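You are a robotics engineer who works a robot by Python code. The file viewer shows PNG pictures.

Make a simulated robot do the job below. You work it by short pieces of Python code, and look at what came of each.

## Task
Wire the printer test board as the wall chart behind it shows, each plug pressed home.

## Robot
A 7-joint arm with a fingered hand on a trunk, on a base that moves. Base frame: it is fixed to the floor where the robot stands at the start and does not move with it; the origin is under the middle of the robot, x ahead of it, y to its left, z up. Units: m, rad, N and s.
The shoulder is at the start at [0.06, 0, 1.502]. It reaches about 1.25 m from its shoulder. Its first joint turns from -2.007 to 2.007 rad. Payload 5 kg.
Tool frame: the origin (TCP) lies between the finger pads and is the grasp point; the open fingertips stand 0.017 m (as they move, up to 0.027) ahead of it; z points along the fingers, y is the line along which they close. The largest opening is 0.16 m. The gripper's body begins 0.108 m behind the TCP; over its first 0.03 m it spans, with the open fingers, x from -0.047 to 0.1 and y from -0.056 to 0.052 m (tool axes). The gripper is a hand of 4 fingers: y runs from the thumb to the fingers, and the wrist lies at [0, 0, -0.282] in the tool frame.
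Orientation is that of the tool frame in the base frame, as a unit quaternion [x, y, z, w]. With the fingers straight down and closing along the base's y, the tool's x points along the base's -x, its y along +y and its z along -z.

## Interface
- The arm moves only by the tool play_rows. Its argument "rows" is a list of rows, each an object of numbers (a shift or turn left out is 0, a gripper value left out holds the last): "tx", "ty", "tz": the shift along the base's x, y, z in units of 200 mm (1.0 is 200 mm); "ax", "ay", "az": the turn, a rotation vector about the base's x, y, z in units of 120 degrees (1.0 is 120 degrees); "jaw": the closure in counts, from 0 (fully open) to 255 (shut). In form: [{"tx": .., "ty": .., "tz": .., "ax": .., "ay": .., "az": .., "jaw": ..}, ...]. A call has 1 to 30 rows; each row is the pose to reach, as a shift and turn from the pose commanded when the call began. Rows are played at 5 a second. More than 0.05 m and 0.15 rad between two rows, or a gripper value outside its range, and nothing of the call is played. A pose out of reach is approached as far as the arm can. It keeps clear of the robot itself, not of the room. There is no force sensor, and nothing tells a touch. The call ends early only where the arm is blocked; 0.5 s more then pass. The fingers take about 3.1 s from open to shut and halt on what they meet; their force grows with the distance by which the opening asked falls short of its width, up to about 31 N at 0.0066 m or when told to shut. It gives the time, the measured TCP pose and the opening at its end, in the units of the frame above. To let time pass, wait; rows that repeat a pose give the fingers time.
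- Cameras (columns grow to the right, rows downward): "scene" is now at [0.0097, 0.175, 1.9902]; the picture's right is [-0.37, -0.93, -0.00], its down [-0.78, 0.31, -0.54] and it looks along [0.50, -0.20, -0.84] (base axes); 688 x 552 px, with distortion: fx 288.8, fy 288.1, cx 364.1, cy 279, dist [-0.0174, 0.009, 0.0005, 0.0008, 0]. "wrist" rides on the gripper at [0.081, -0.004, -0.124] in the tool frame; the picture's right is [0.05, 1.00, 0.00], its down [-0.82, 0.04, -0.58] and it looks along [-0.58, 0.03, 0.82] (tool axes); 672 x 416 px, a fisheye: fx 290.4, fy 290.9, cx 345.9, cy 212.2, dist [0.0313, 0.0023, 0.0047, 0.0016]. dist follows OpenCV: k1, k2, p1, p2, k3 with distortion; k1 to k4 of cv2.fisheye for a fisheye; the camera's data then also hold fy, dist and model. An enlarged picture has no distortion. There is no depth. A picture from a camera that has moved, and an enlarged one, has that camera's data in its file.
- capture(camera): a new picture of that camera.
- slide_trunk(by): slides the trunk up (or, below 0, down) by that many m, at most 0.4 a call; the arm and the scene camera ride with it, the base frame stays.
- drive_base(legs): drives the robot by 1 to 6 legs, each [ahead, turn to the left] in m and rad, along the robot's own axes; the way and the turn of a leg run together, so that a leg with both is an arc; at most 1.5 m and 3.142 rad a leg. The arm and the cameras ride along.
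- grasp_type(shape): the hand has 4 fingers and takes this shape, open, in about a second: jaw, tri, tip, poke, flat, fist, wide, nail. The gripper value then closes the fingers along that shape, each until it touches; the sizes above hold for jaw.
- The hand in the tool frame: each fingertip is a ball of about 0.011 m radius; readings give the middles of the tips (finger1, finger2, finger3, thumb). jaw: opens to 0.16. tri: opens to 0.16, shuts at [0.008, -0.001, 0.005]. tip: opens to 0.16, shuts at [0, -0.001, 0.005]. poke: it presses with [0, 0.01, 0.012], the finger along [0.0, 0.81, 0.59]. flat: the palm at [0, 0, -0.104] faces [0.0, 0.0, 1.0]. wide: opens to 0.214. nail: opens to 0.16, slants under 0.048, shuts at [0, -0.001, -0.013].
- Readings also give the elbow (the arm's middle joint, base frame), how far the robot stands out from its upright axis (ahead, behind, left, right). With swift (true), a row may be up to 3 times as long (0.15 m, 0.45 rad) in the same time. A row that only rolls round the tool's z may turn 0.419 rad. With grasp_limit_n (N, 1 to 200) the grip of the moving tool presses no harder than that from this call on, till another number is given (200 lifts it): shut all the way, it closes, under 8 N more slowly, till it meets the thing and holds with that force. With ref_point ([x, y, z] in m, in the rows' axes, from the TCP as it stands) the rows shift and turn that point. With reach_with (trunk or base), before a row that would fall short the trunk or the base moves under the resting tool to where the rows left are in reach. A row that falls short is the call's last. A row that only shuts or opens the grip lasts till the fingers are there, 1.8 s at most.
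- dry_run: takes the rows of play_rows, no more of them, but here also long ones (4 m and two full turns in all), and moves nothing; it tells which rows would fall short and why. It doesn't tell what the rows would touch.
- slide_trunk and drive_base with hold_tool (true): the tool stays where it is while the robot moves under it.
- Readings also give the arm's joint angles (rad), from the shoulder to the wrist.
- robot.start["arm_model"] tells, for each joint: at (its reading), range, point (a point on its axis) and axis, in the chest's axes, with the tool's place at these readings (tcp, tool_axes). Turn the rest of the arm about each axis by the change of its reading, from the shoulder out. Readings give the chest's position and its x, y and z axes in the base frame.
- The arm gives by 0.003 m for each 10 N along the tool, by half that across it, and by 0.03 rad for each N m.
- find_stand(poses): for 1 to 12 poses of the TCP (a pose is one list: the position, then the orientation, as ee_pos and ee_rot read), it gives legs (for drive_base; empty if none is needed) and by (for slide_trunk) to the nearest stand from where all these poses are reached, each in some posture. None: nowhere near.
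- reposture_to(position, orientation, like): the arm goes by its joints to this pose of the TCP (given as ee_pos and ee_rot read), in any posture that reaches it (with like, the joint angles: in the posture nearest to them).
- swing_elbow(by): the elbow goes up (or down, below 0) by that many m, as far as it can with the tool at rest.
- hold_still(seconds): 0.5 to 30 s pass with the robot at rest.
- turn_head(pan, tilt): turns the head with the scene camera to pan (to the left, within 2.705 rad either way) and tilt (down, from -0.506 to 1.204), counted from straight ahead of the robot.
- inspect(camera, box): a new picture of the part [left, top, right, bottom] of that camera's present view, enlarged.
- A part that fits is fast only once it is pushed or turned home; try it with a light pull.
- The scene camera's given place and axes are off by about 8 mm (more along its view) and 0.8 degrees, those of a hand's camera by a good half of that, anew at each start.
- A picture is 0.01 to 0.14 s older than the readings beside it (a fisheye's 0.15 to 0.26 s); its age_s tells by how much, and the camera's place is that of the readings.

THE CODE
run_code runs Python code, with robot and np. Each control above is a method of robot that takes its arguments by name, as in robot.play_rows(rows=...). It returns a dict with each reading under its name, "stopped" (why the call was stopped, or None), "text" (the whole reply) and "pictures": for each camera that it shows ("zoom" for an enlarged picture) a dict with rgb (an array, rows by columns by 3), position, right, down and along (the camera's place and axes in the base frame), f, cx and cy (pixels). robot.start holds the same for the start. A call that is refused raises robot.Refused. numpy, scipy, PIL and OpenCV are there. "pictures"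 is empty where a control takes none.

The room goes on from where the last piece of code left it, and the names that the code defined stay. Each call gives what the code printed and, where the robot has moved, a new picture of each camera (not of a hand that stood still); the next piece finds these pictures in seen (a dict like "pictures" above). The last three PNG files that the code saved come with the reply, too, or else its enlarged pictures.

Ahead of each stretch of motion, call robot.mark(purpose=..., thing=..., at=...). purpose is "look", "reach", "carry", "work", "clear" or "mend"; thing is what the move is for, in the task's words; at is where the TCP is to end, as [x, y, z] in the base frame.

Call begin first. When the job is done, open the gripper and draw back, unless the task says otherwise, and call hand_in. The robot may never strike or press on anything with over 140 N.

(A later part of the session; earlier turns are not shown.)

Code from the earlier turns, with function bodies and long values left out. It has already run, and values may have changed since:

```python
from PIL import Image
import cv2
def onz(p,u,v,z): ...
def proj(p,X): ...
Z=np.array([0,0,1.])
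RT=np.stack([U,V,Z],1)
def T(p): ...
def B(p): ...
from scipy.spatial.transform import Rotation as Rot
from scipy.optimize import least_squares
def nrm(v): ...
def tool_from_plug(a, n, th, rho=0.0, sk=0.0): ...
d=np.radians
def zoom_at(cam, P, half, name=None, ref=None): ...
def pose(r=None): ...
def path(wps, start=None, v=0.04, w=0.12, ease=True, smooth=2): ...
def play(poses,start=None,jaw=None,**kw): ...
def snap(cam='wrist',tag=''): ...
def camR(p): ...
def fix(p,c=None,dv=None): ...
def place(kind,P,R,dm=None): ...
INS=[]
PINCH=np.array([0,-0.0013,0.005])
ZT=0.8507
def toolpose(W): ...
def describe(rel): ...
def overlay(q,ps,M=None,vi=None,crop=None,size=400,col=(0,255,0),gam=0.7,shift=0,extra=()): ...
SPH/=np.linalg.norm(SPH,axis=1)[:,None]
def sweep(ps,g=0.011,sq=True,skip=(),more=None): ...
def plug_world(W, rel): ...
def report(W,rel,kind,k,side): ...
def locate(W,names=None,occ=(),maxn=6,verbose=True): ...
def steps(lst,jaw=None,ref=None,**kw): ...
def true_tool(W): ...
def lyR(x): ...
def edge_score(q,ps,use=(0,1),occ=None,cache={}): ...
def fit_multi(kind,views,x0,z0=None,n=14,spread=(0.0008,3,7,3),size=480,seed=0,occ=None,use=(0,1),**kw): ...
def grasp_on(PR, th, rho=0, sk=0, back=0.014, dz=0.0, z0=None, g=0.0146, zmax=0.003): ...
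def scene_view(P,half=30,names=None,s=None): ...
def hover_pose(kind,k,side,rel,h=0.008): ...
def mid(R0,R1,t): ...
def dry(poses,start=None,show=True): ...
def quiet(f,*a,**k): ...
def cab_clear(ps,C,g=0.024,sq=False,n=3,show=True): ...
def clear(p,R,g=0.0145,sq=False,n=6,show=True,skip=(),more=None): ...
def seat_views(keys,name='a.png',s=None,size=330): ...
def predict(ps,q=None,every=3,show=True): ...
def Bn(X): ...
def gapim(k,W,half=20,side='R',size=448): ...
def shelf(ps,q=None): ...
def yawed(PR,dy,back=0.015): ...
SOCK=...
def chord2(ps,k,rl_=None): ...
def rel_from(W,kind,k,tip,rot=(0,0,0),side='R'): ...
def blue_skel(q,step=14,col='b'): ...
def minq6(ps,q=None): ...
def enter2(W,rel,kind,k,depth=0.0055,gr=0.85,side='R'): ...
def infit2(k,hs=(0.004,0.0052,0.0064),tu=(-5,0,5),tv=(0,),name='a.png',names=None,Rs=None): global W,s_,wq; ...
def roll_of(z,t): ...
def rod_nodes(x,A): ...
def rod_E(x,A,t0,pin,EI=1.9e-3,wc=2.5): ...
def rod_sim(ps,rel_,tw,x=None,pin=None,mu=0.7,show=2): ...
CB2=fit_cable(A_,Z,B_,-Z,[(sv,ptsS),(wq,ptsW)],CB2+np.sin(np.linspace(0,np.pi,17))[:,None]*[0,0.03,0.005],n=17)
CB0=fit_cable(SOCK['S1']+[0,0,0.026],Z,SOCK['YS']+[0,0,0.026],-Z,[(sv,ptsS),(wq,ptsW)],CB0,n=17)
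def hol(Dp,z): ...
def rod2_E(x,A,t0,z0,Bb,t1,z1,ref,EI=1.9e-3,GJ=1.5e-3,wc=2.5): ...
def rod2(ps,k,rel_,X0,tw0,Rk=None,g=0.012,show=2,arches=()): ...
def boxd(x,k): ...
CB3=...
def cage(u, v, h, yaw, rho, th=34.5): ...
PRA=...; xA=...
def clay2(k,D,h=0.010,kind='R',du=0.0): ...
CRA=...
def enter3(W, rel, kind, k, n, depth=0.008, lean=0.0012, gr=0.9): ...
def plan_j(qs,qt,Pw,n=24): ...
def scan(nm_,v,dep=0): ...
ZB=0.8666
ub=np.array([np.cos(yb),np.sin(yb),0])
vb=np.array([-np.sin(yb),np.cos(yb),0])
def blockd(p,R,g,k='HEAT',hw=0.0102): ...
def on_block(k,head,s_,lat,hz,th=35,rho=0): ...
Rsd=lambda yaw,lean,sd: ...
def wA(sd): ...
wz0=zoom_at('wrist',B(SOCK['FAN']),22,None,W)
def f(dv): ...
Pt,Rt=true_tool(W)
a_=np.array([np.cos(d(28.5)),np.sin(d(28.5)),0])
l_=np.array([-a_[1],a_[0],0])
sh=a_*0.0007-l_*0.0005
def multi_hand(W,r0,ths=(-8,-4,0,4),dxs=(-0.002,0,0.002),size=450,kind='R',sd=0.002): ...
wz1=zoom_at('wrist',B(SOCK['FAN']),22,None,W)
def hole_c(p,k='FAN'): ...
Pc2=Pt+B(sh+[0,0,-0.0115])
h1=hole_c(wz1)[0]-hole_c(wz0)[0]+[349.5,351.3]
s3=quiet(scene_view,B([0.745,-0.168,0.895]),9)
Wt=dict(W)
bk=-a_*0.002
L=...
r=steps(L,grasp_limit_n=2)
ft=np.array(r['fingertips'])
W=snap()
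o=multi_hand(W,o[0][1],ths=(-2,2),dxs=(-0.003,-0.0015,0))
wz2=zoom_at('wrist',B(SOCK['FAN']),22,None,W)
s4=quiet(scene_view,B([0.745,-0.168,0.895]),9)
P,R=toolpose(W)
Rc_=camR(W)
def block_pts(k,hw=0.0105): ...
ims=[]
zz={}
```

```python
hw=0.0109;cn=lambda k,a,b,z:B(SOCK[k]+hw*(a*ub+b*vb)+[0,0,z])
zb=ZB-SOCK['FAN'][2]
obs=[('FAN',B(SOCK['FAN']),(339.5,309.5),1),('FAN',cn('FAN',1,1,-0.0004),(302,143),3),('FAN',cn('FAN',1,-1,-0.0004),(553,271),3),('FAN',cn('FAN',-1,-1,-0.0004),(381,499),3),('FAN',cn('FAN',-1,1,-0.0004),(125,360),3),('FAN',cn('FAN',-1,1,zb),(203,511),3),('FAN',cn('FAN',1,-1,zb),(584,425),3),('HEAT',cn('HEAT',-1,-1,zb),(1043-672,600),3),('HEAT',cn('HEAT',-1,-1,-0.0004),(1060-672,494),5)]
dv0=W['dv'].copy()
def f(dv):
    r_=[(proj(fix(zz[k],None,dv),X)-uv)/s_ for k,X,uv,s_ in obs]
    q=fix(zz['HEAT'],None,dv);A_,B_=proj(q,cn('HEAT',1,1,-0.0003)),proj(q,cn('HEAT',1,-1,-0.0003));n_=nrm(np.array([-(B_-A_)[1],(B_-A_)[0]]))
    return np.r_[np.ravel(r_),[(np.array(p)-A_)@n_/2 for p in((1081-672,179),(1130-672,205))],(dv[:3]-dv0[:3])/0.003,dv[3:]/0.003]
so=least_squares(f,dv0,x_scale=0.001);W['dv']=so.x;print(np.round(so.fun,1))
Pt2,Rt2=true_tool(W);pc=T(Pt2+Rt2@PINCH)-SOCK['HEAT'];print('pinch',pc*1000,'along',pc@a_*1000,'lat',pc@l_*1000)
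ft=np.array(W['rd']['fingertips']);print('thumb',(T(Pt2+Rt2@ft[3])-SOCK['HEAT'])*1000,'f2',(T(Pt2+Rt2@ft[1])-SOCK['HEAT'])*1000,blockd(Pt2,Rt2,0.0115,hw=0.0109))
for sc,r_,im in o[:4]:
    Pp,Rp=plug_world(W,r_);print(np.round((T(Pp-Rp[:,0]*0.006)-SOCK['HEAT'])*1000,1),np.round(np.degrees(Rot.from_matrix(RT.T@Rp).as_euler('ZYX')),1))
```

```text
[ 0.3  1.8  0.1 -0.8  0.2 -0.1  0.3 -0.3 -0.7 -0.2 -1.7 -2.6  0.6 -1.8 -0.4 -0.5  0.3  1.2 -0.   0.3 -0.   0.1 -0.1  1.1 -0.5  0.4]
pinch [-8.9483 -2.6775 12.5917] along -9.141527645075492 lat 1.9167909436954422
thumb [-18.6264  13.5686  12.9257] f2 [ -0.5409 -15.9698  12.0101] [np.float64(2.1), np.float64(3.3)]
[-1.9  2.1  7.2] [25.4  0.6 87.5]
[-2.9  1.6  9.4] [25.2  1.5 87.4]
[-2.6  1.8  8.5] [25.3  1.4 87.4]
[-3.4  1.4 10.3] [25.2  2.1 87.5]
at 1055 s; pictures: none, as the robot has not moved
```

```python
pc_cmd=T(Pt+Rt@PINCH)-SOCK['HEAT']+sh+bk+[0,0,-0.0125];print(pc_cmd*1000)
a2=np.array([np.cos(d(47)),np.sin(d(47)),0]);l2=np.array([-a2[1],a2[0],0])
tgt=-a2*0.0132-l2*0.001+[0,0,0.0165];dl=tgt-pc_cmd;rz=d(47-28)
L=[(0,0,0.001,0,0,0,255),(0,0,0.004,0,0,0,255),(dl[0]*0.1,dl[1]*0.1,0.0085,0,0,rz*0.1,255),(dl[0]*0.45,dl[1]*0.45,0.0105,0,0,rz*0.45,255),(dl[0]*0.8,dl[1]*0.8,0.0105,0,0,rz*0.8,255),(*dl,0,0,rz,255),(*dl,0,0,rz,255)]
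ob=on_block('HEAT',47,0.0132,-0.001,0.008,35);print(blockd(*ob,0.0115,hw=0.0109),np.round(minq6([on_block('HEAT',h,0.0132,-0.001,0.016,35) for h in(35,41,47)])[-1],2));clear(*ob,0.0115,True,n=5)
r=steps(L,ref=Rt@PINCH,grasp_limit_n=10);ft=np.array(r['fingertips']);print(ft,ft[1,1]-ft[3,1])
W=snap();P,R=toolpose(W);Rc_=camR(W);W['dv']=np.r_[Rc_.T@(B(SOCK['HEAT']+tgt)-R@PINCH-P),0,0,0];print(W['dv']*1000)
def block_view(ks=('FAN','HEAT'),name='a.png'):
    ims=[]
    for k in ks:
        zz[k]=zoom_at('wrist',B(SOCK[k])-Z*0.006,34,None,W);q=fix(zz[k],None,W['dv']);im=zz[k]['rgb'].copy()
        for pt in proj(q,block_pts(k,0.0109)): cv2.circle(im,tuple((pt*16).astype(int).tolist()),24,(0,0,255),-1,cv2.LINE_AA,4)
        ims.append(im)
    Image.fromarray(np.hstack(ims)).save(name)
block_view()
```

```text
[-11.1988  -4.7011   7.0846]
[np.float64(1.0), np.float64(2.7)] [ 1.05  1.    0.43  2.01 -1.88 -0.64  1.89  0.  ]
   [(1.0, 'thtip', 'HEAT'), (2.7, 'f2tip', 'HEAT'), (9.6, 'f3tip', 'table'), (16.5, 'thtip', 'board'), (17.5, 'f2tip', 'board')]
t 1057.2 stop None uvz [ 0.7403 -0.1814  0.904 ] gap 0.0099 q [1.072, 1.023, 0.457, 2.002, -1.944, -0.618, 1.923] elbow [ 0.38 -0.38  1.48] chest z 1.2521
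[[ 0.03    0.1018  0.0008]
 [-0.0001  0.0144  0.0061]
 [-0.0293  0.1     0.0025]
 [ 0.0001 -0.0189  0.0034]] 0.033299999999999996
[ 1.9114 -2.5833 -0.9248  0.      0.      0.    ]
at 1057 s; pictures: scene, wrist, a.png
```

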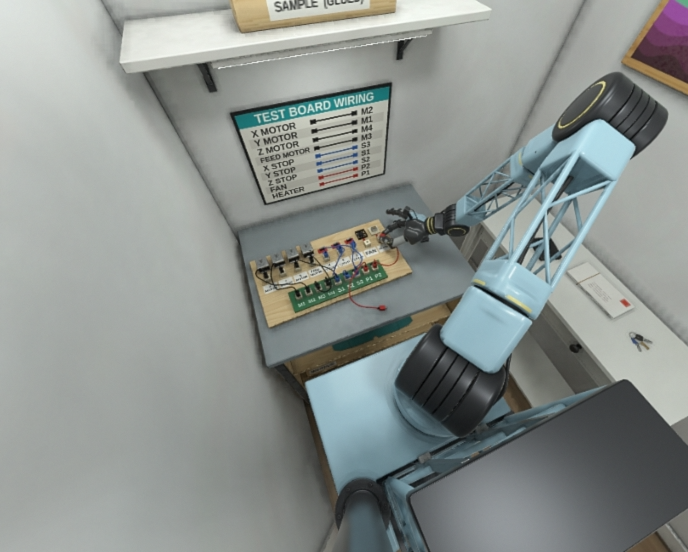

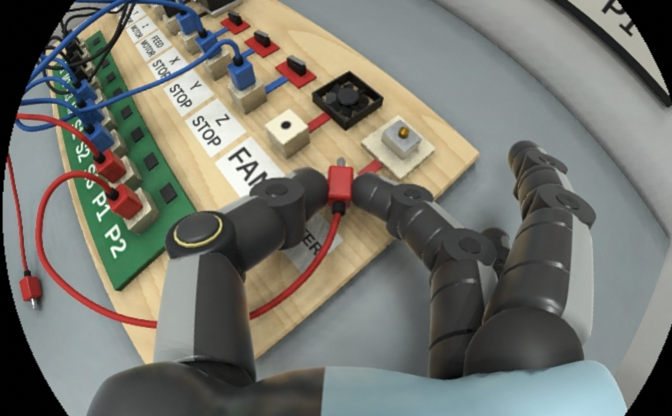

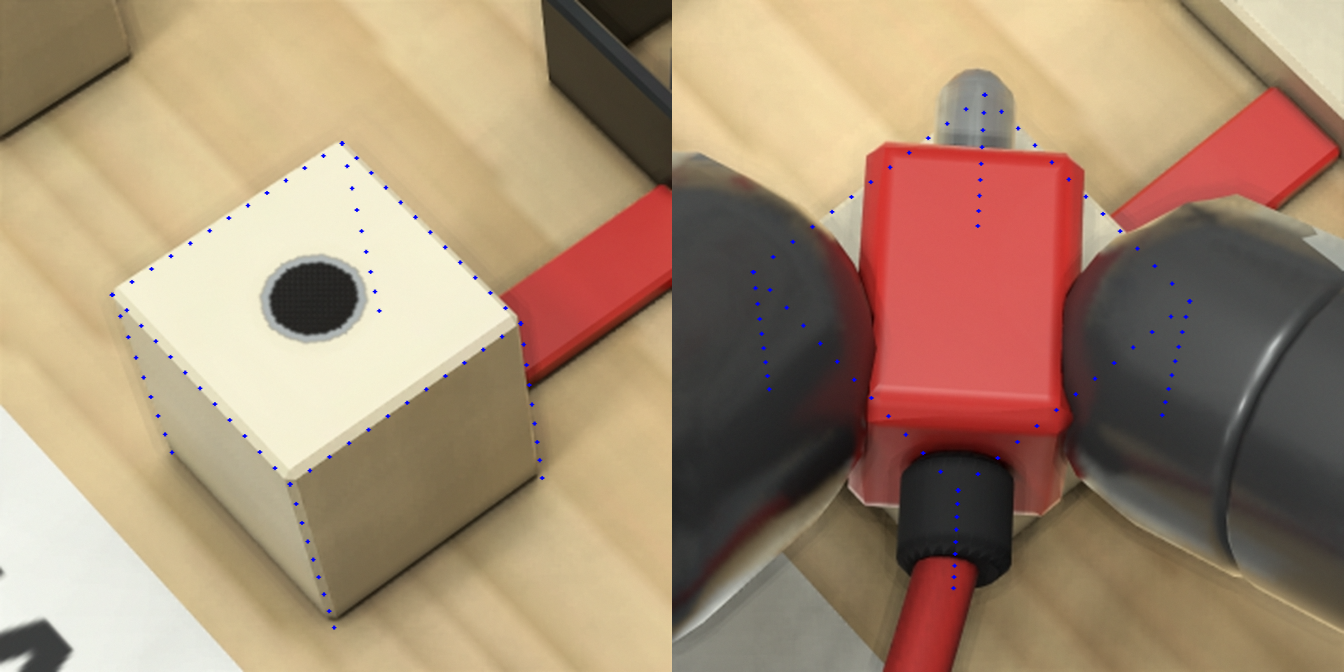

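```python
Pt,Rt=true_tool(W);sh=-a2*0.0005
L=[(*(sh*0.6+[0,0,-0.0025]),255),(*(sh+[0,0,-0.0045]),255),(*(sh+[0,0,-0.0065]),255),(*(sh+[0,0,-0.0085]),255),(*(sh+[0,0,-0.0098]),255),(*(sh+[0,0,-0.0098]),255)]
r=steps(L,grasp_limit_n=3);ft=np.array(r['fingertips']);print(ft,ft[1,1]-ft[3,1])
W=snap();P,R=toolpose(W);Rc_=camR(W);Pc2=Pt+B(sh+[0,0,-0.0098]);W['dv']=np.r_[Rc_.T@(Pc2+Z*0.0015-P),0,0,0]
block_view();o=multi_hand(W,o[0][1],ths=(-2,2),dxs=(-0.005,-0.0035,-0.002,0));Image.fromarray(o[0][2]).save('b.png')
```

```text
t 1058.6 stop None uvz [ 0.7404 -0.1822  0.895 ] gap 0.0116 q [1.072, 1.042, 0.454, 1.993, -1.936, -0.616, 1.904] elbow [ 0.39 -0.38  1.47] chest z 1.2521
[[ 0.0302  0.1099 -0.0025]
 [-0.0005  0.0136  0.0055]
 [-0.0303  0.1102 -0.0038]
 [-0.0009 -0.0181  0.0042]] 0.0317
490 theta 35.5 rho 85.1 skew -4.4  pinch in plug mm [-15.7   1.1   0.4] tip in tool [14.78  0.42 27.61]
467 theta 35.8 rho 86.4 skew -3.6  pinch in plug mm [-15.9   1.3   0.4] tip in tool [14.81  0.01 27.81]
466 theta 35.8 rho 86.4 skew -3.6  pinch in plug mm [-15.9   1.4   0.4] tip in tool [14.8   0.02 27.83]
461 theta 36.0 rho 86.6 skew -3.4  pinch in plug mm [-16.1   1.7   0.3] tip in tool [14.73 -0.04 28.08]
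at 1059 s; pictures: scene, wrist, a.png, b.png
```

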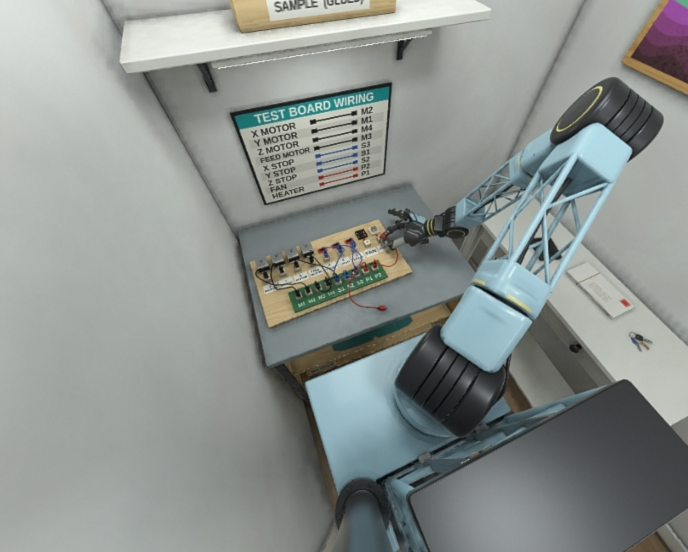

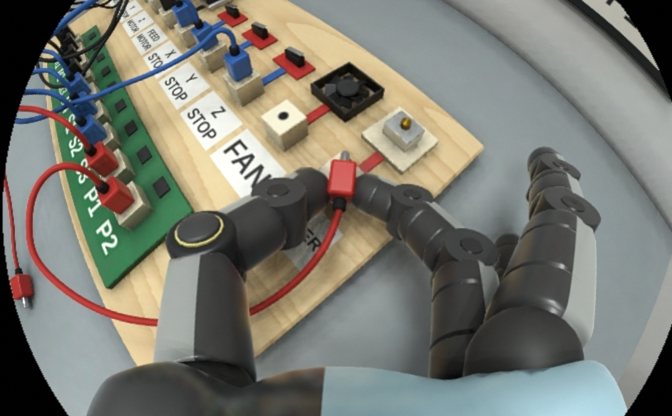

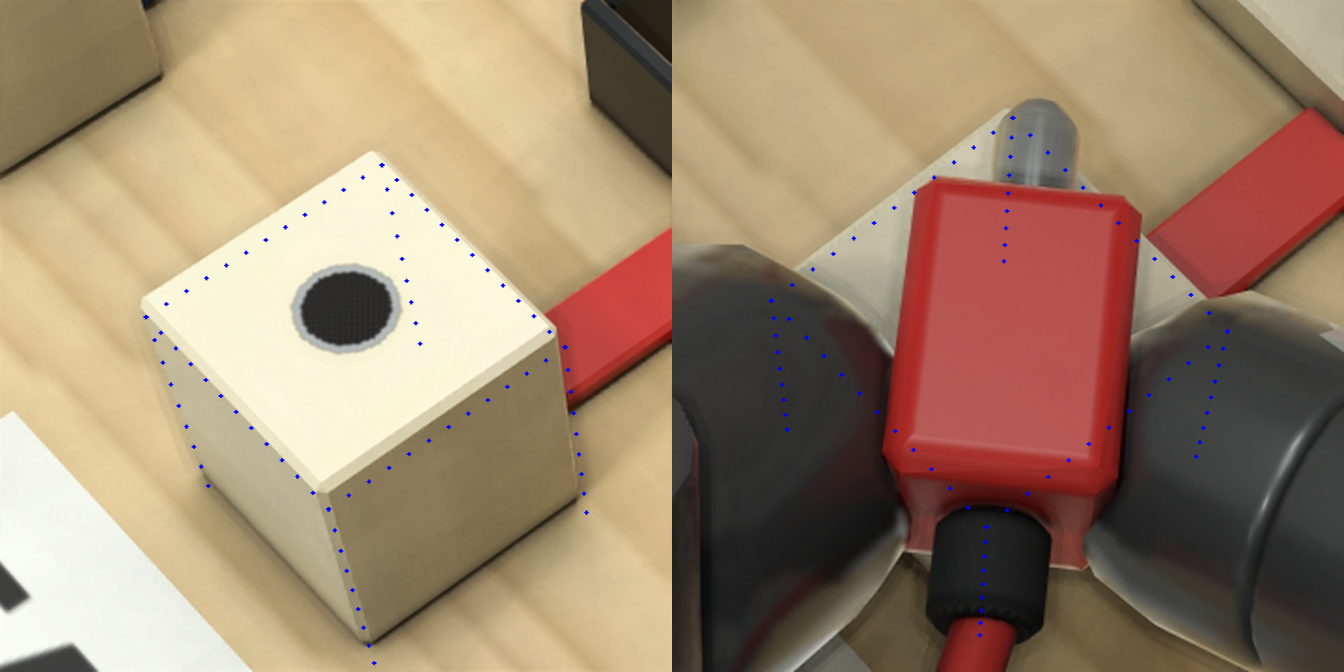

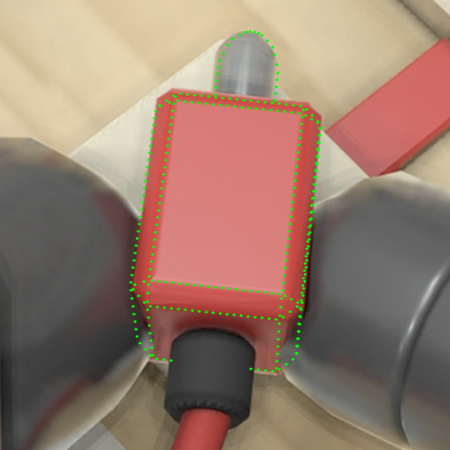

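```python
ob=(Pc2,Rt)
Rp_=lyR([0,0,0,d(47),0,d(90)]);Ro=tool_from_plug(B(a2),Z,d(35.5),0);rl=rel=(PINCH+Ro.T@(B(a2)*0.0155-Z*0.0003+B(l2)*0.0005),Ro.T@Rp_);describe(rl)
hv=hover_pose('R','FAN','R',rl,0.012)
up=[(ob[0]+Z*0.0005,ob[1]),(ob[0]+Z*0.002,ob[1]),(ob[0]+Z*0.007,ob[1])]
for sd in(22,30):
    psC=path([(ob[0]+Z*0.028+B([0,0.004,0]),Rsd(34,-50,sd*0.15)),(B([0.745,-0.163,0.945]),Rsd(16,-40,sd*0.6)),(B([0.748,-0.152,0.957]),Rsd(4,-20,sd)),(B([0.756,-0.132,0.96]),Rsd(2,6,sd*0.8)),(hv[0]+Z*0.018,Rsd(2,29,sd*0.15)),hv],up[-1],w=0.12)
    print(len(psC));predict(up+psC,every=3);sweep(psC[2:],0.011,True);shelf(psC);[cab_clear(psC,C_,0.011,True,1) for C_ in(CRA,CB2,CB3,CB0)];print(chord2(psC,'P2').max())
```

```text
theta 35.5 rho 90.0 skew -0.0  pinch in plug mm [-15.5   0.3   0.5] tip in tool [15.32 -1.8  26.99]
21
0 [ 1.07  1.03  0.45  1.99 -1.95 -0.62  1.92] [ 0.39 -0.38  1.47] 
3 [ 1.08  1.    0.48  2.03 -1.88 -0.57  1.89] [ 0.38 -0.38  1.49] 
6 [ 0.91  0.82  0.39  2.24 -1.04 -0.48  1.39] [ 0.4  -0.3   1.56] 
9 [ 0.45  0.67  0.1   2.33 -0.33 -0.5   1.18] [ 0.46 -0.14  1.62] 
12 [-0.13  0.65 -0.34  2.26  0.17 -0.19  1.12] [0.48 0.03 1.63] 
15 [-0.4   0.76 -0.61  2.04  0.23  0.33  1.24] [0.5  0.12 1.59] 
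18 [-0.34  0.86 -0.59  1.79  0.23  0.81  1.26] [0.54 0.11 1.55] 
21 [-0.19  0.99 -0.49  1.54  0.26  1.21  1.19] [0.58 0.07 1.5 ] 
23 [-0.15  1.06 -0.47  1.44  0.27  1.33  1.17] [0.6  0.05 1.46] 
  elbow max v 0.13 max u 0.60  min q6 -0.63  q7 1.12..1.93  q5 -1.95..0.27
  min clearance [((20.5, 'thd', 'bootZS'), 18), ((21.6, 'thtip', 'HEAT'), 0), ((23.7, 'thd', 'bootZS'), 17)]
  shelf (with 5 cm for brackets) 0.041  left wall 0.133
  cable [(np.float64(81.4), 6, 'thpip', [0.63, -0.05, 0.931])]
  cable [(np.float64(19.1), 20, 'thdip', [0.746, -0.051, 0.931])]
  cable [(np.float64(58.8), 10, 'body', [0.657, -0.021, 0.997])]
  cable [(np.float64(59.2), 20, 'thpip', [0.738, 0.005, 0.941])]
0.141
22
0 [ 1.07  1.03  0.45  1.99 -1.95 -0.62  1.92] [ 0.39 -0.38  1.47] 
3 [ 1.08  1.    0.48  2.03 -1.88 -0.57  1.89] [ 0.38 -0.38  1.49] 
6 [ 0.89  0.81  0.37  2.24 -1.   -0.49  1.35] [ 0.41 -0.29  1.57] 
9 [ 0.4   0.67  0.06  2.35 -0.27 -0.54  1.09] [ 0.47 -0.13  1.62] 
12 [-0.19  0.67 -0.37  2.28  0.34 -0.3   0.94] [0.49 0.05 1.62] 
15 [-0.61  0.87 -0.81  2.09  0.5   0.24  1.06] [0.5  0.21 1.55] 
18 [-0.57  0.97 -0.86  1.84  0.43  0.76  1.15] [0.53 0.21 1.51] 
21 [-0.39  1.03 -0.75  1.62  0.44  1.14  1.08] [0.57 0.14 1.48] 
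24 [-0.27  1.13 -0.68  1.44  0.44  1.38  1.04] [0.61 0.1  1.43] 
  elbow max v 0.22 max u 0.61  min q6 -0.63  q7 0.94..1.93  q5 -1.95..0.52
  min clearance [((20.5, 'thd', 'bootZS'), 19), ((21.0, 'thtip', 'HEAT'), 0), ((23.4, 'thd', 'bootZS'), 18)]
  shelf (with 5 cm for brackets) 0.053  left wall 0.039
  cable [(np.float64(78.8), 6, 'thpip', [0.63, -0.05, 0.931])]
  cable [(np.float64(19.1), 21, 'thdip', [0.746, -0.051, 0.931])]
  cable [(np.float64(45.1), 10, 'body', [0.654, -0.023, 0.997])]
  cable [(np.float64(59.1), 17, 'thpip', [0.73, 0.006, 0.952])]
0.141
at 1059 s; pictures: none, as the robot has not moved
```

```python
gA=quiet(grasp_on,yawed(PRA,14,0.0145),d(35),0,0,back=0.0145,g=0.0142)
for sd in(-10,0,8,15):
    psC=path([(ob[0]+Z*0.028+B([0,0.004,0]),Rsd(34,-50,sd*0.15)),(B([0.745,-0.163,0.945]),Rsd(16,-40,sd*0.6)),(B([0.748,-0.152,0.957]),Rsd(4,-20,sd)),(B([0.756,-0.132,0.96]),Rsd(2,6,sd*0.8)),(hv[0]+Z*0.018,Rsd(2,29,sd*0.15)),hv],up[-1],w=0.12)
    print('sd',sd,len(psC));qe=predict(up+psC,every=30);Q=minq6(up+psC);print('  max joint step',np.abs(np.diff(Q[:,:7],axis=0)).max(0).round(2))
    psD=path([(hv[0]+B([0.02,-0.02,0.06]),hv[1]),(B([0.70,-0.22,1.02]),mid(hv[1],gA[1],0.25)),(B([0.57,-0.19,1.0]),mid(hv[1],gA[1],0.6)),(gA[0]+B([0,-0.03,0.06]),mid(hv[1],gA[1],0.92)),(gA[0]+Z*0.02,gA[1])],hv)
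    predict(psD,qe,every=40)
```

```text
sd -10 19
0 [ 1.07  1.03  0.45  1.99 -1.95 -0.62  1.92] [ 0.39 -0.38  1.47] 
21 [ 0.52  1.11  0.62  1.44 -0.58  1.44  1.81] [ 0.57 -0.21  1.44] 
  elbow max v -0.21 max u 0.57  min q6 -0.63  q7 1.63..1.93  q5 -1.95..-0.58
  max joint step [0.07 0.06 0.1  0.08 0.25 0.18 0.13]
0 [ 0.52  1.09  0.62  1.42 -0.57  1.47  1.8 ] [ 0.56 -0.21  1.45] 
20 [-1.34  1.27 -0.88  2.47  0.82  0.31  3.  ] [0.29 0.47 1.37] 
  elbow max v 0.47 max u 0.56  min q6 0.09  q7 1.77..3.00  q5 -0.92..0.82
sd 0 19
0 [ 1.07  1.03  0.45  1.99 -1.95 -0.62  1.92] [ 0.39 -0.38  1.47] 
21 [ 0.34  1.03  0.32  1.44 -0.35  1.35  1.64] [ 0.58 -0.14  1.47] 
  elbow max v -0.14 max u 0.58  min q6 -0.63  q7 1.49..1.93  q5 -1.95..-0.35
  max joint step [0.12 0.07 0.07 0.09 0.29 0.18 0.16]
0 [ 0.35  1.02  0.32  1.42 -0.34  1.39  1.63] [ 0.58 -0.14  1.48] 
20 [-1.34  1.27 -0.88  2.47  0.82  0.31  3.  ] [0.29 0.47 1.37] 
  elbow max v 0.47 max u 0.58  min q6 0.09  q7 1.61..3.00  q5 -0.74..0.82
sd 8 20
0 [ 1.07  1.03  0.45  1.99 -1.95 -0.62  1.92] [ 0.39 -0.38  1.47] 
22 [ 0.15  1.    0.01  1.44 -0.12  1.31  1.46] [ 0.59 -0.06  1.48] 
  elbow max v -0.05 max u 0.59  min q6 -0.63  q7 1.38..1.93  q5 -1.95..-0.12
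  max joint step [0.14 0.07 0.1  0.09 0.3  0.17 0.18]
0 [ 0.16  0.99  0.01  1.42 -0.12  1.35  1.46] [ 0.59 -0.07  1.49] 
20 [-1.34  1.27 -0.88  2.47  0.82  0.31  3.  ] [0.29 0.47 1.37] 
  elbow max v 0.47 max u 0.59  min q6 0.09  q7 1.44..3.00  q5 -0.26..0.82
sd 15 20
0 [ 1.07  1.03  0.45  1.99 -1.95 -0.62  1.92] [ 0.39 -0.38  1.47] 
22 [-0.01  1.02 -0.24  1.44  0.08  1.31  1.31] [ 0.6  -0.    1.48] 
  elbow max v 0.04 max u 0.60  min q6 -0.63  q7 1.27..1.93  q5 -1.95..0.08
  max joint step [0.19 0.08 0.16 0.09 0.32 0.18 0.2 ]
0 [-0.01  1.   -0.25  1.42  0.08  1.35  1.3 ] [ 0.59 -0.01  1.48] 
20 [-1.37  1.3  -0.9   2.47  0.92  0.34  2.91] [0.28 0.47 1.36] 
  elbow max v 0.47 max u 0.59  min q6 0.10  q7 1.29..2.91  q5 0.07..0.92
at 1059 s; pictures: none, as the robot has not moved
```

```python
sd=0
psC=path([(ob[0]+Z*0.028+B([0,0.004,0]),Rsd(34,-50,0)),(B([0.745,-0.163,0.942]),Rsd(16,-40,0)),(B([0.748,-0.15,0.951]),Rsd(4,-20,0)),(B([0.756,-0.13,0.953]),Rsd(2,6,0)),(hv[0]+Z*0.016,Rsd(2,29,0)),hv],up[-1],w=0.12)
al=[ob]+up+psC+[hv];sweep(psC[1:],0.011,True);shelf(psC);Q=minq6(al);print(np.round(Q[-1],2),Q[:,0].min())
if dry(al,ob):
    robot.mark(purpose='carry',thing='red lead plug to FAN',at=list(hover_pose('R','FAN','R',rl,0.0)[0]))
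    r=play(al,ob,255,grasp_limit_n=20);ft=np.array(r['fingertips']);print(ft,ft[1,1]-ft[3,1])
    W=snap();o=multi_hand(W,rl,ths=(-4,0,4),dxs=(-0.001,0.001));Image.fromarray(o[0][2]).save('a.png')
    sv=quiet(scene_view,B([0.69,-0.09,0.95]),42);Image.fromarray(sv['rgb']).save('b.png')
```

```text
min clearance [((16.9, 'thtip', 'HEAT'), 0), ((20.5, 'thd', 'bootZS'), 17), ((23.7, 'thtip', 'HEAT'), 1)]
  shelf (with 5 cm for brackets) 0.048  left wall 0.394
[ 0.33  1.03  0.3   1.44 -0.34  1.35  1.63  0.  ] 0.33408176271881584
t 1064.0 stop None uvz [ 0.752  -0.1117  0.9263] gap 0.0066 q [0.255, 1.016, 0.18, 1.44, -0.246, 1.33, 1.562] elbow [ 0.58 -0.11  1.48] chest z 1.2526
 err mm [-1.1  1.1 -2.4] rot [-0.0004  0.0023  0.0059]
[[ 0.0302  0.0923  0.0053]
 [-0.0002  0.0115  0.0062]
 [-0.0297  0.0931  0.005 ]
 [-0.0004 -0.0161  0.0036]] 0.0276
393 theta 35.2 rho 88.2 skew 0.9  pinch in plug mm [-16.3   0.9  -0.4] tip in tool [15.13 -1.38 28.1 ]
389 theta 36.4 rho 88.1 skew 0.8  pinch in plug mm [-16.6   1.6  -0.4] tip in tool [15.31 -1.35 28.39]
358 theta 35.0 rho 88.4 skew 1.4  pinch in plug mm [-16.2   0.9  -0.5] tip in tool [15.06 -1.44 28.09]
357 theta 35.2 rho 88.3 skew 0.9  pinch in plug mm [-16.3   1.   -0.4] tip in tool [15.1  -1.38 28.18]
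at 1064 s; pictures: scene, wrist, a.png, b.png
```

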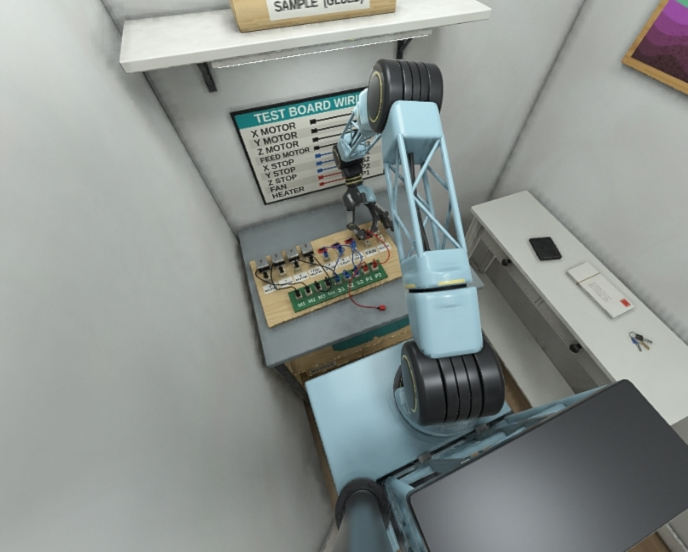

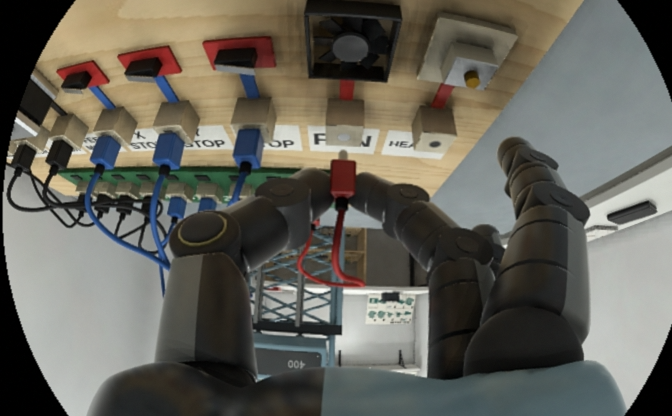

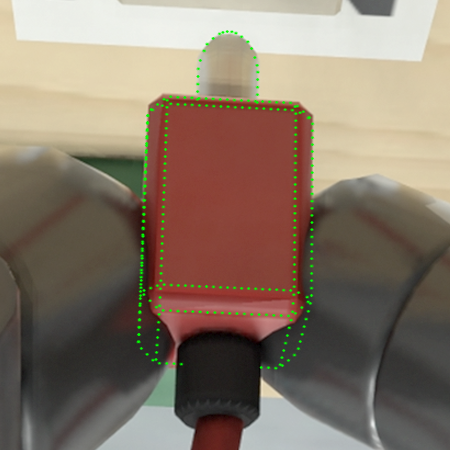

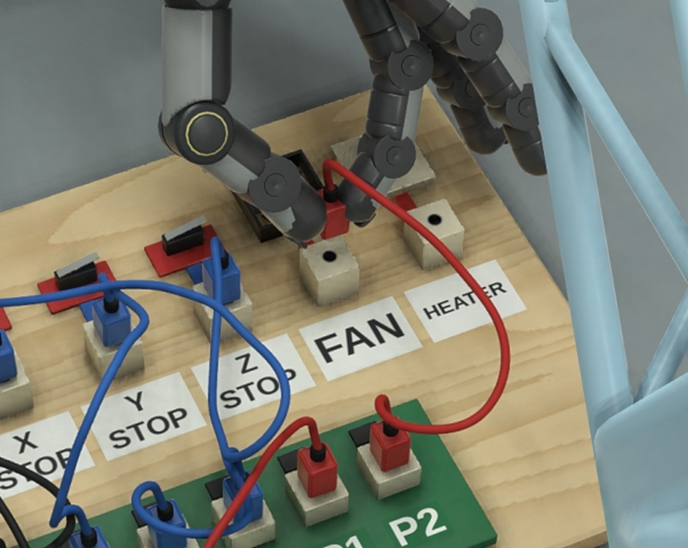

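```python
rel=o[0][1];locate(W,['HEAT','FAN']);P,R=true_tool(W);Pp,Rp=plug_world(W,rel)
s_=scene_view(Pp,9);wq=fix(zoom_at('wrist',Pp,56,None,W),None,W['dv'])
ry=nrm(Pp-np.array(wq['position']));ft=np.array(W['rd']['fingertips']);occ=[P+R@ft[3]+SPH*0.012,P+R@ft[1]+SPH*0.011];ims=[]
for dl in(-4,-3,-2,-1,0,1):
    Pq=Pp+ry*dl/1000;print(dl,np.round((T(Pq+Rp[:,0]*0.0098)-SOCK['FAN'])*1000,2),[round(edge_score(q,place('R',Pq,Rp),(0,),occ)) for q in(s_,wq)],np.round(Rp.T@(P+R@PINCH-Pq)*1000,1))
    if dl in(-3,-1.0,1): ims.append(overlay(s_,place('R',Pq,Rp),size=460))
report(W,rel,'R','FAN','R');Image.fromarray(np.hstack(ims)).save('a.png');Image.fromarray(s_['rgb'][150:400,220:470]).resize((750,750),Image.BICUBIC).save('b.png');Image.fromarray((255*(W['z']['rgb']/255.)**0.7).astype(np.uint8)).save('c.png')
```

```text
cam  HEAT:25/0.08 FAN:26/0.03 dv [-0.43 -1.17 -0.48  0.64 -0.41  0.51] sd [0.34 0.33 0.36]
scene ['FAN'] [ 0.04 -0.03 -0.01  0.11  0.14  0.02]
-4 [ 3.08  0.24 10.63] [49, 373] [-14.4  -2.6  -0.2]
-3 [ 2.2   0.2  10.16] [72, 392] [-14.9  -1.7  -0.2]
-2 [1.32 0.15 9.68] [103, 405] [-15.3  -0.8  -0.3]
-1 [0.44 0.1  9.21] [90, 417] [-15.8   0.1  -0.3]
0 [-0.44  0.06  8.73] [78, 415] [-16.3   0.9  -0.4]
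1 [-1.32  0.01  8.26] [58, 412] [-16.8   1.8  -0.4]
tip - socket mm [-0.44  0.06  8.73] front [-0.36 -0.09 18.53] rot err deg [ 0.83  0.47 -1.33]
at 1064 s; pictures: a.png, b.png, c.png
```

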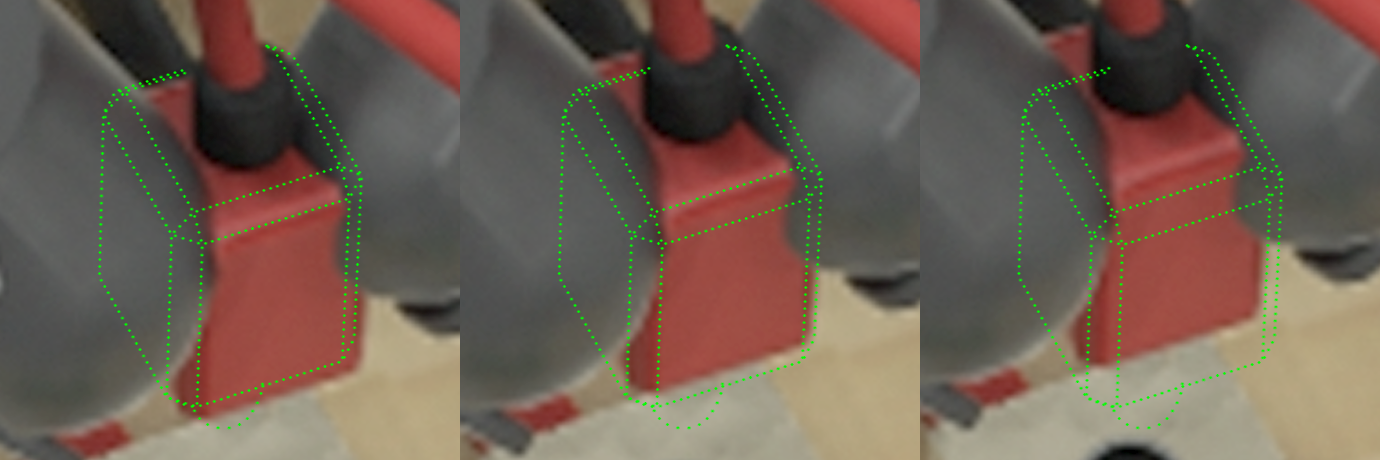

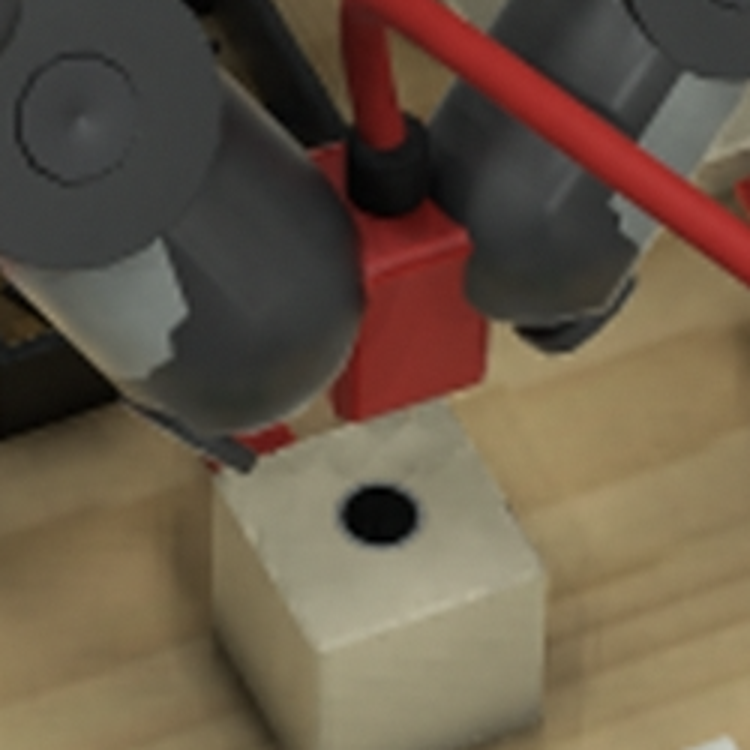

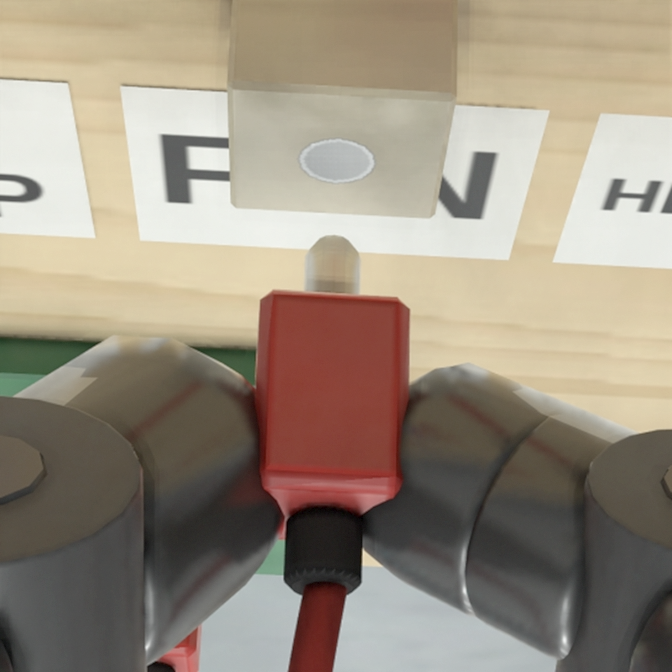

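```python
rel=rel_from(W,'R','FAN',(1.45,0.15,9.75),(0.7,0.3,0))
clear(*hover_pose('R','FAN','R',rel,-0.0128),0.008,True,n=6)
robot.mark(purpose='work',thing='red plug into FAN',at=list(hover_pose('R','FAN','R',rel,-0.0098)[0]))
r=enter2(W,rel,'R','FAN',depth=0.0048);print(r['fingertips'])
PRf=infit2('FAN',hs=(0.005,0.0062),tu=(0,),tv=(0,),names=['HEAT'])
```

```text
theta 35.4 rho 89.2 skew 0.8  pinch in plug mm [-15.3  -0.9  -0.2] tip in tool [16.07 -1.4  26.18]
   [(1.1, 'thtip', 'FAN'), (1.9, 'f2tip', 'FAN'), (6.6, 'f1tip', 'board'), (7.5, 'thm', 'bootZS'), (8.4, 'thm', 'plugZS'), (15.2, 'f1dip', 'heat2')]
tip - socket mm [1.45 0.15 9.75] front [ 1.5   0.03 19.55] rot err deg [0.7 0.3 0. ]
t 1065.6 stop None uvz [ 0.7485 -0.112   0.9119] gap 0.0067 q [0.248, 1.03, 0.171, 1.449, -0.251, 1.302, 1.573] elbow [ 0.59 -0.1   1.48] chest z 1.2526
[[0.0303, 0.0937, 0.0041], [0.0, 0.0103, 0.0053], [-0.0296, 0.0941, 0.0059], [-0.0004, -0.0161, 0.0036]]
cam  HEAT:28/0.07 dv [ 0.1  -1.09 -0.81  0.6   0.27 -0.13] sd [0.44 0.37 0.9 ]
[ 35. 226. -10.] front [-1.   0.4  6. ] rot [ 0.1 -1.3 -8.6]
[ 46. 163. -38.] front [-0.9  0.1  4.7] rot [ 3.   5.4 -3.2]
pinch [-1.8 -0.2 21.7]
at 1067 s; pictures: scene, wrist, a.png
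```

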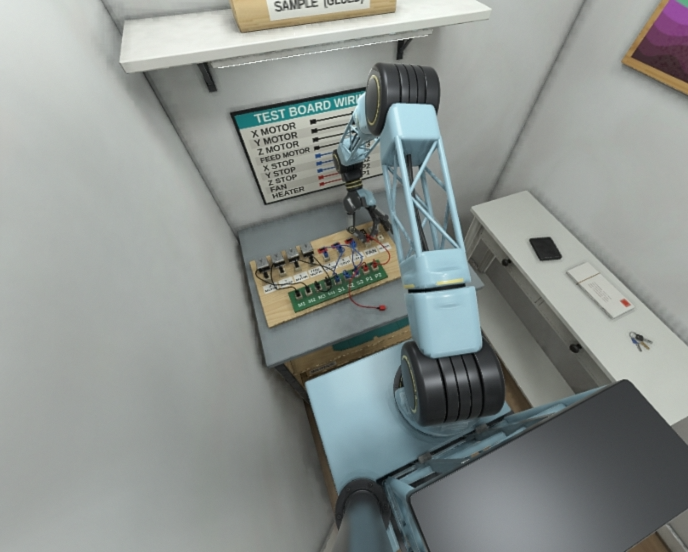

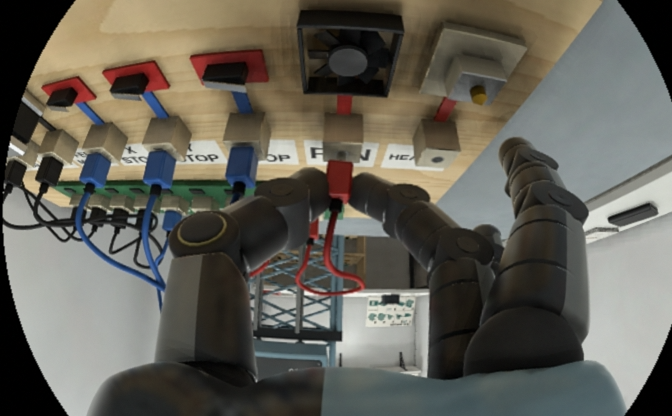

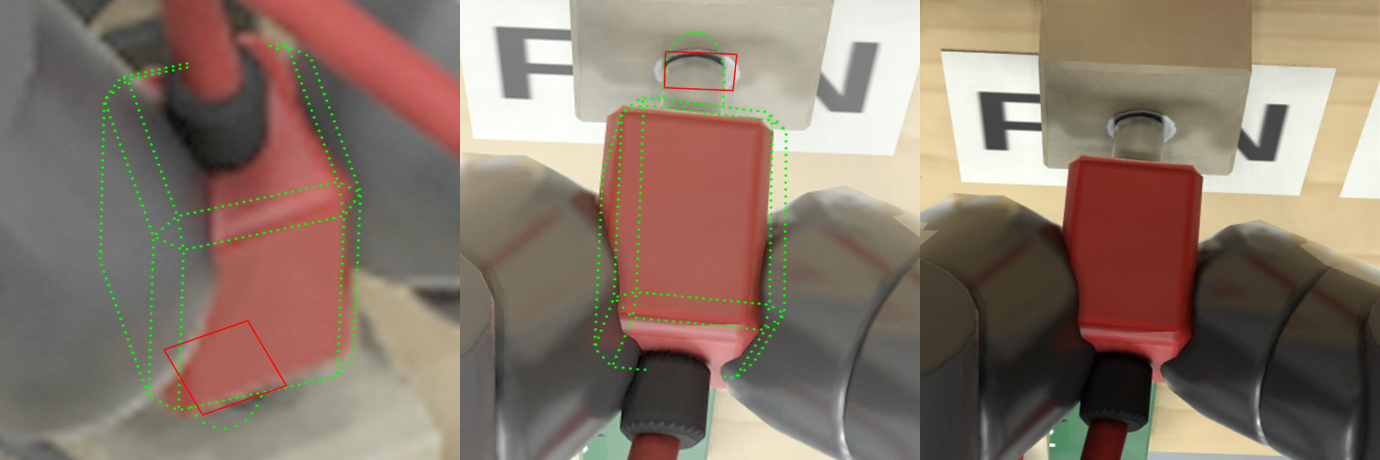

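```python
rem=0.0056;ov=0.0075
L=[(0.0002,0,-0.0008,255),(0.0003,0,-rem*0.45,255),(0.0003,0,-rem*0.95,255),(0.0003,0,-rem-ov*0.6,255),(0.0003,0,-rem-ov,255),(0.0003,0,-rem-ov,255),(0.0003,0,-rem-ov*0.5,255),(0.0006,0,-rem+0.0004,255),(0.0006,0,-rem+0.0004,255)]
robot.mark(purpose='work',thing='FAN plug, press home',at=list(pose()[0]-Z*rem))
r=steps(L,grasp_limit_n=27);print(r['fingertips'])
W=snap();locate(W,['HEAT']);P,R=true_tool(W);print('pinch',np.round((T(P+R@PINCH)-SOCK['FAN'])*1000,1))
Image.fromarray(np.hstack([gapim('FAN',W,24,size=640),cv2.resize((255*(zoom_at('wrist',B(SOCK['FAN'])+Z*0.006,20,None,W)['rgb']/255.)**0.7).astype(np.uint8),(640,640))])).save('a.png');seat_views(['ZS','FAN','P2'],'b.png')
```

```text
t 1069.2 stop None uvz [ 0.7512 -0.113   0.9048] gap 0.0077 q [0.244, 1.042, 0.164, 1.442, -0.25, 1.297, 1.569] elbow [ 0.59 -0.1   1.47] chest z 1.2522
[[0.0303, 0.0937, 0.0041], [-0.0003, 0.0122, 0.0052], [-0.0296, 0.0941, 0.0059], [-0.0002, -0.0142, 0.0028]]
cam  HEAT:25/0.08 dv [ 0.3  -0.32 -0.63  0.04  0.36  0.05] sd [0.44 0.35 0.92]
pinch [-1.5 -1.3 13.2]
at 1069 s; pictures: scene, wrist, a.png, b.png
```

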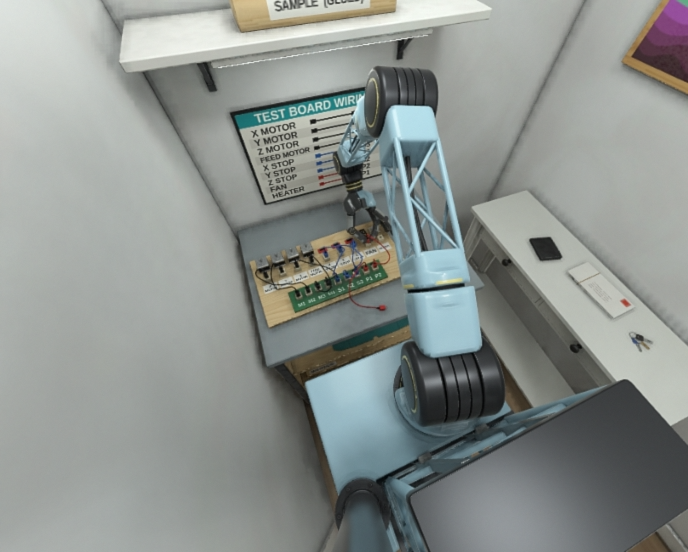

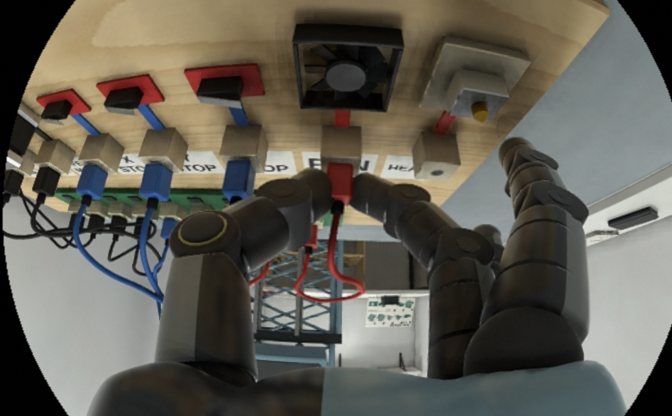

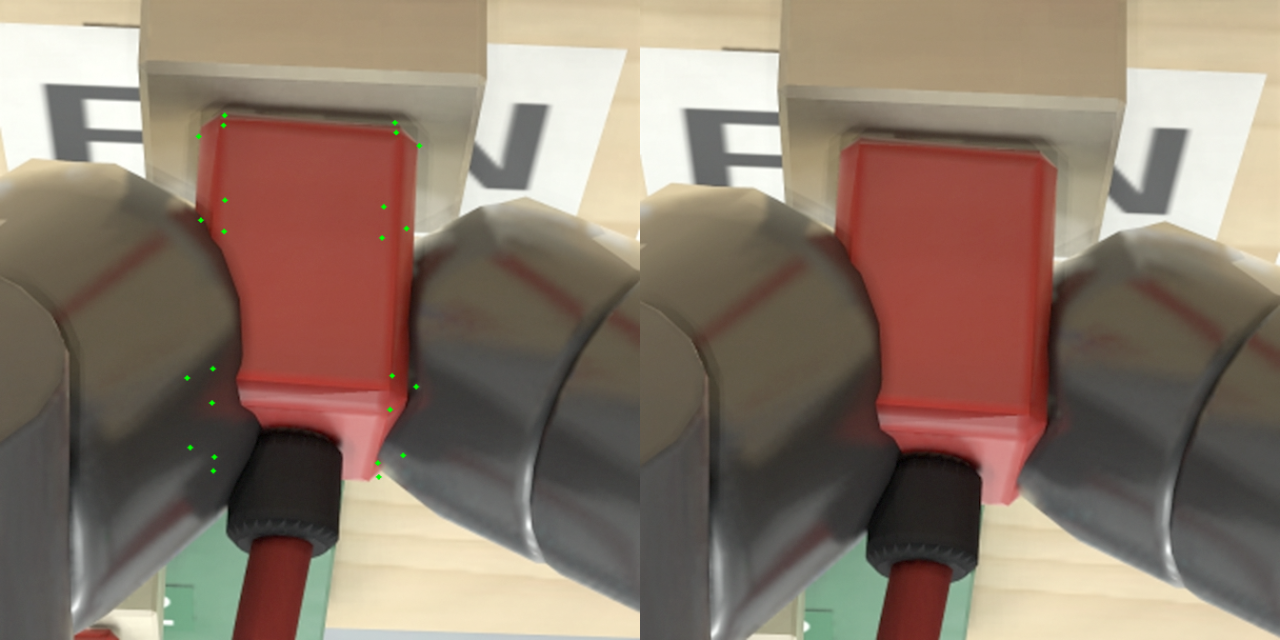

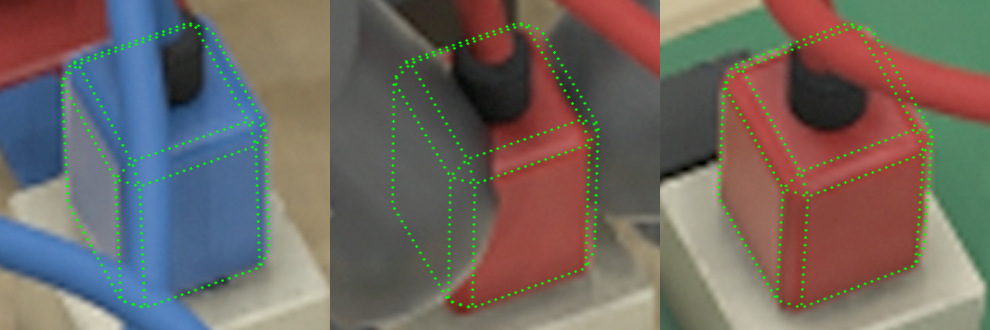

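```python
INS.append('FAN')
s=snap('scene');sv=quiet(scene_view,B([0.64,-0.09,0.93]),48,['HEAT'],s);Image.fromarray(sv['rgb']).save('a.png')
wq0=fix(W,None,W['dv']);wz=fix(zoom_at('wrist',B([0.67,-0.11,0.96]),70,None,W),None,W['dv']);Image.fromarray(wz['rgb']).save('b.png')
print([p[:2] for p in blue_skel(sv,22,'r') if p[2]<6]);print([p[:2] for p in blue_skel(wz,26,'r') if p[2]<11])
s1_=quiet(scene_view,PRA[0],9,['HEAT'],s)
xA2,PRA2,im=fit_multi('R',[s1_],xA,ZT,n=8,spread=(0.0015,4,4,3),size=500);Image.fromarray(im).save('c.png')
```

```text
[(45, 183), (343, 286), (171, 158), (93, 166), (338, 311), (272, 334), (421, 312), (343, 139), (363, 153), (384, 169), (435, 220), (448, 240), (451, 284), (253, 319), (203, 391), (190, 411), (61, 199), (454, 262), (273, 304), (367, 310), (389, 314), (179, 433), (172, 458), (169, 480), (168, 516), (170, 541), (225, 357), (295, 105), (313, 118), (401, 184), (417, 200), (239, 336), (90, 191)]
[(471, 198), (62, 128), (227, 133), (41, 151), (213, 155), (200, 178), (236, 103), (14, 169), (225, 223), (244, 65), (73, 96), (444, 223), (203, 205), (418, 231), (250, 234), (389, 237), (276, 241), (357, 242), (302, 245), (329, 245), (55, 217), (240, 11), (85, 213)]
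scores [(342, [-103.0, 8.0, 92.0]), (341, [-103.0, 8.0, 92.0]), (340, [-103.0, 8.0, 93.0]), (331, [-104.0, 6.0, 92.0])]
front [ 0.4794 -0.064   0.8581] yaw,pitch,roll [-103.1    8.1   91.9] lift -0.0
at 1069 s; pictures: a.png, b.png, c.png
```

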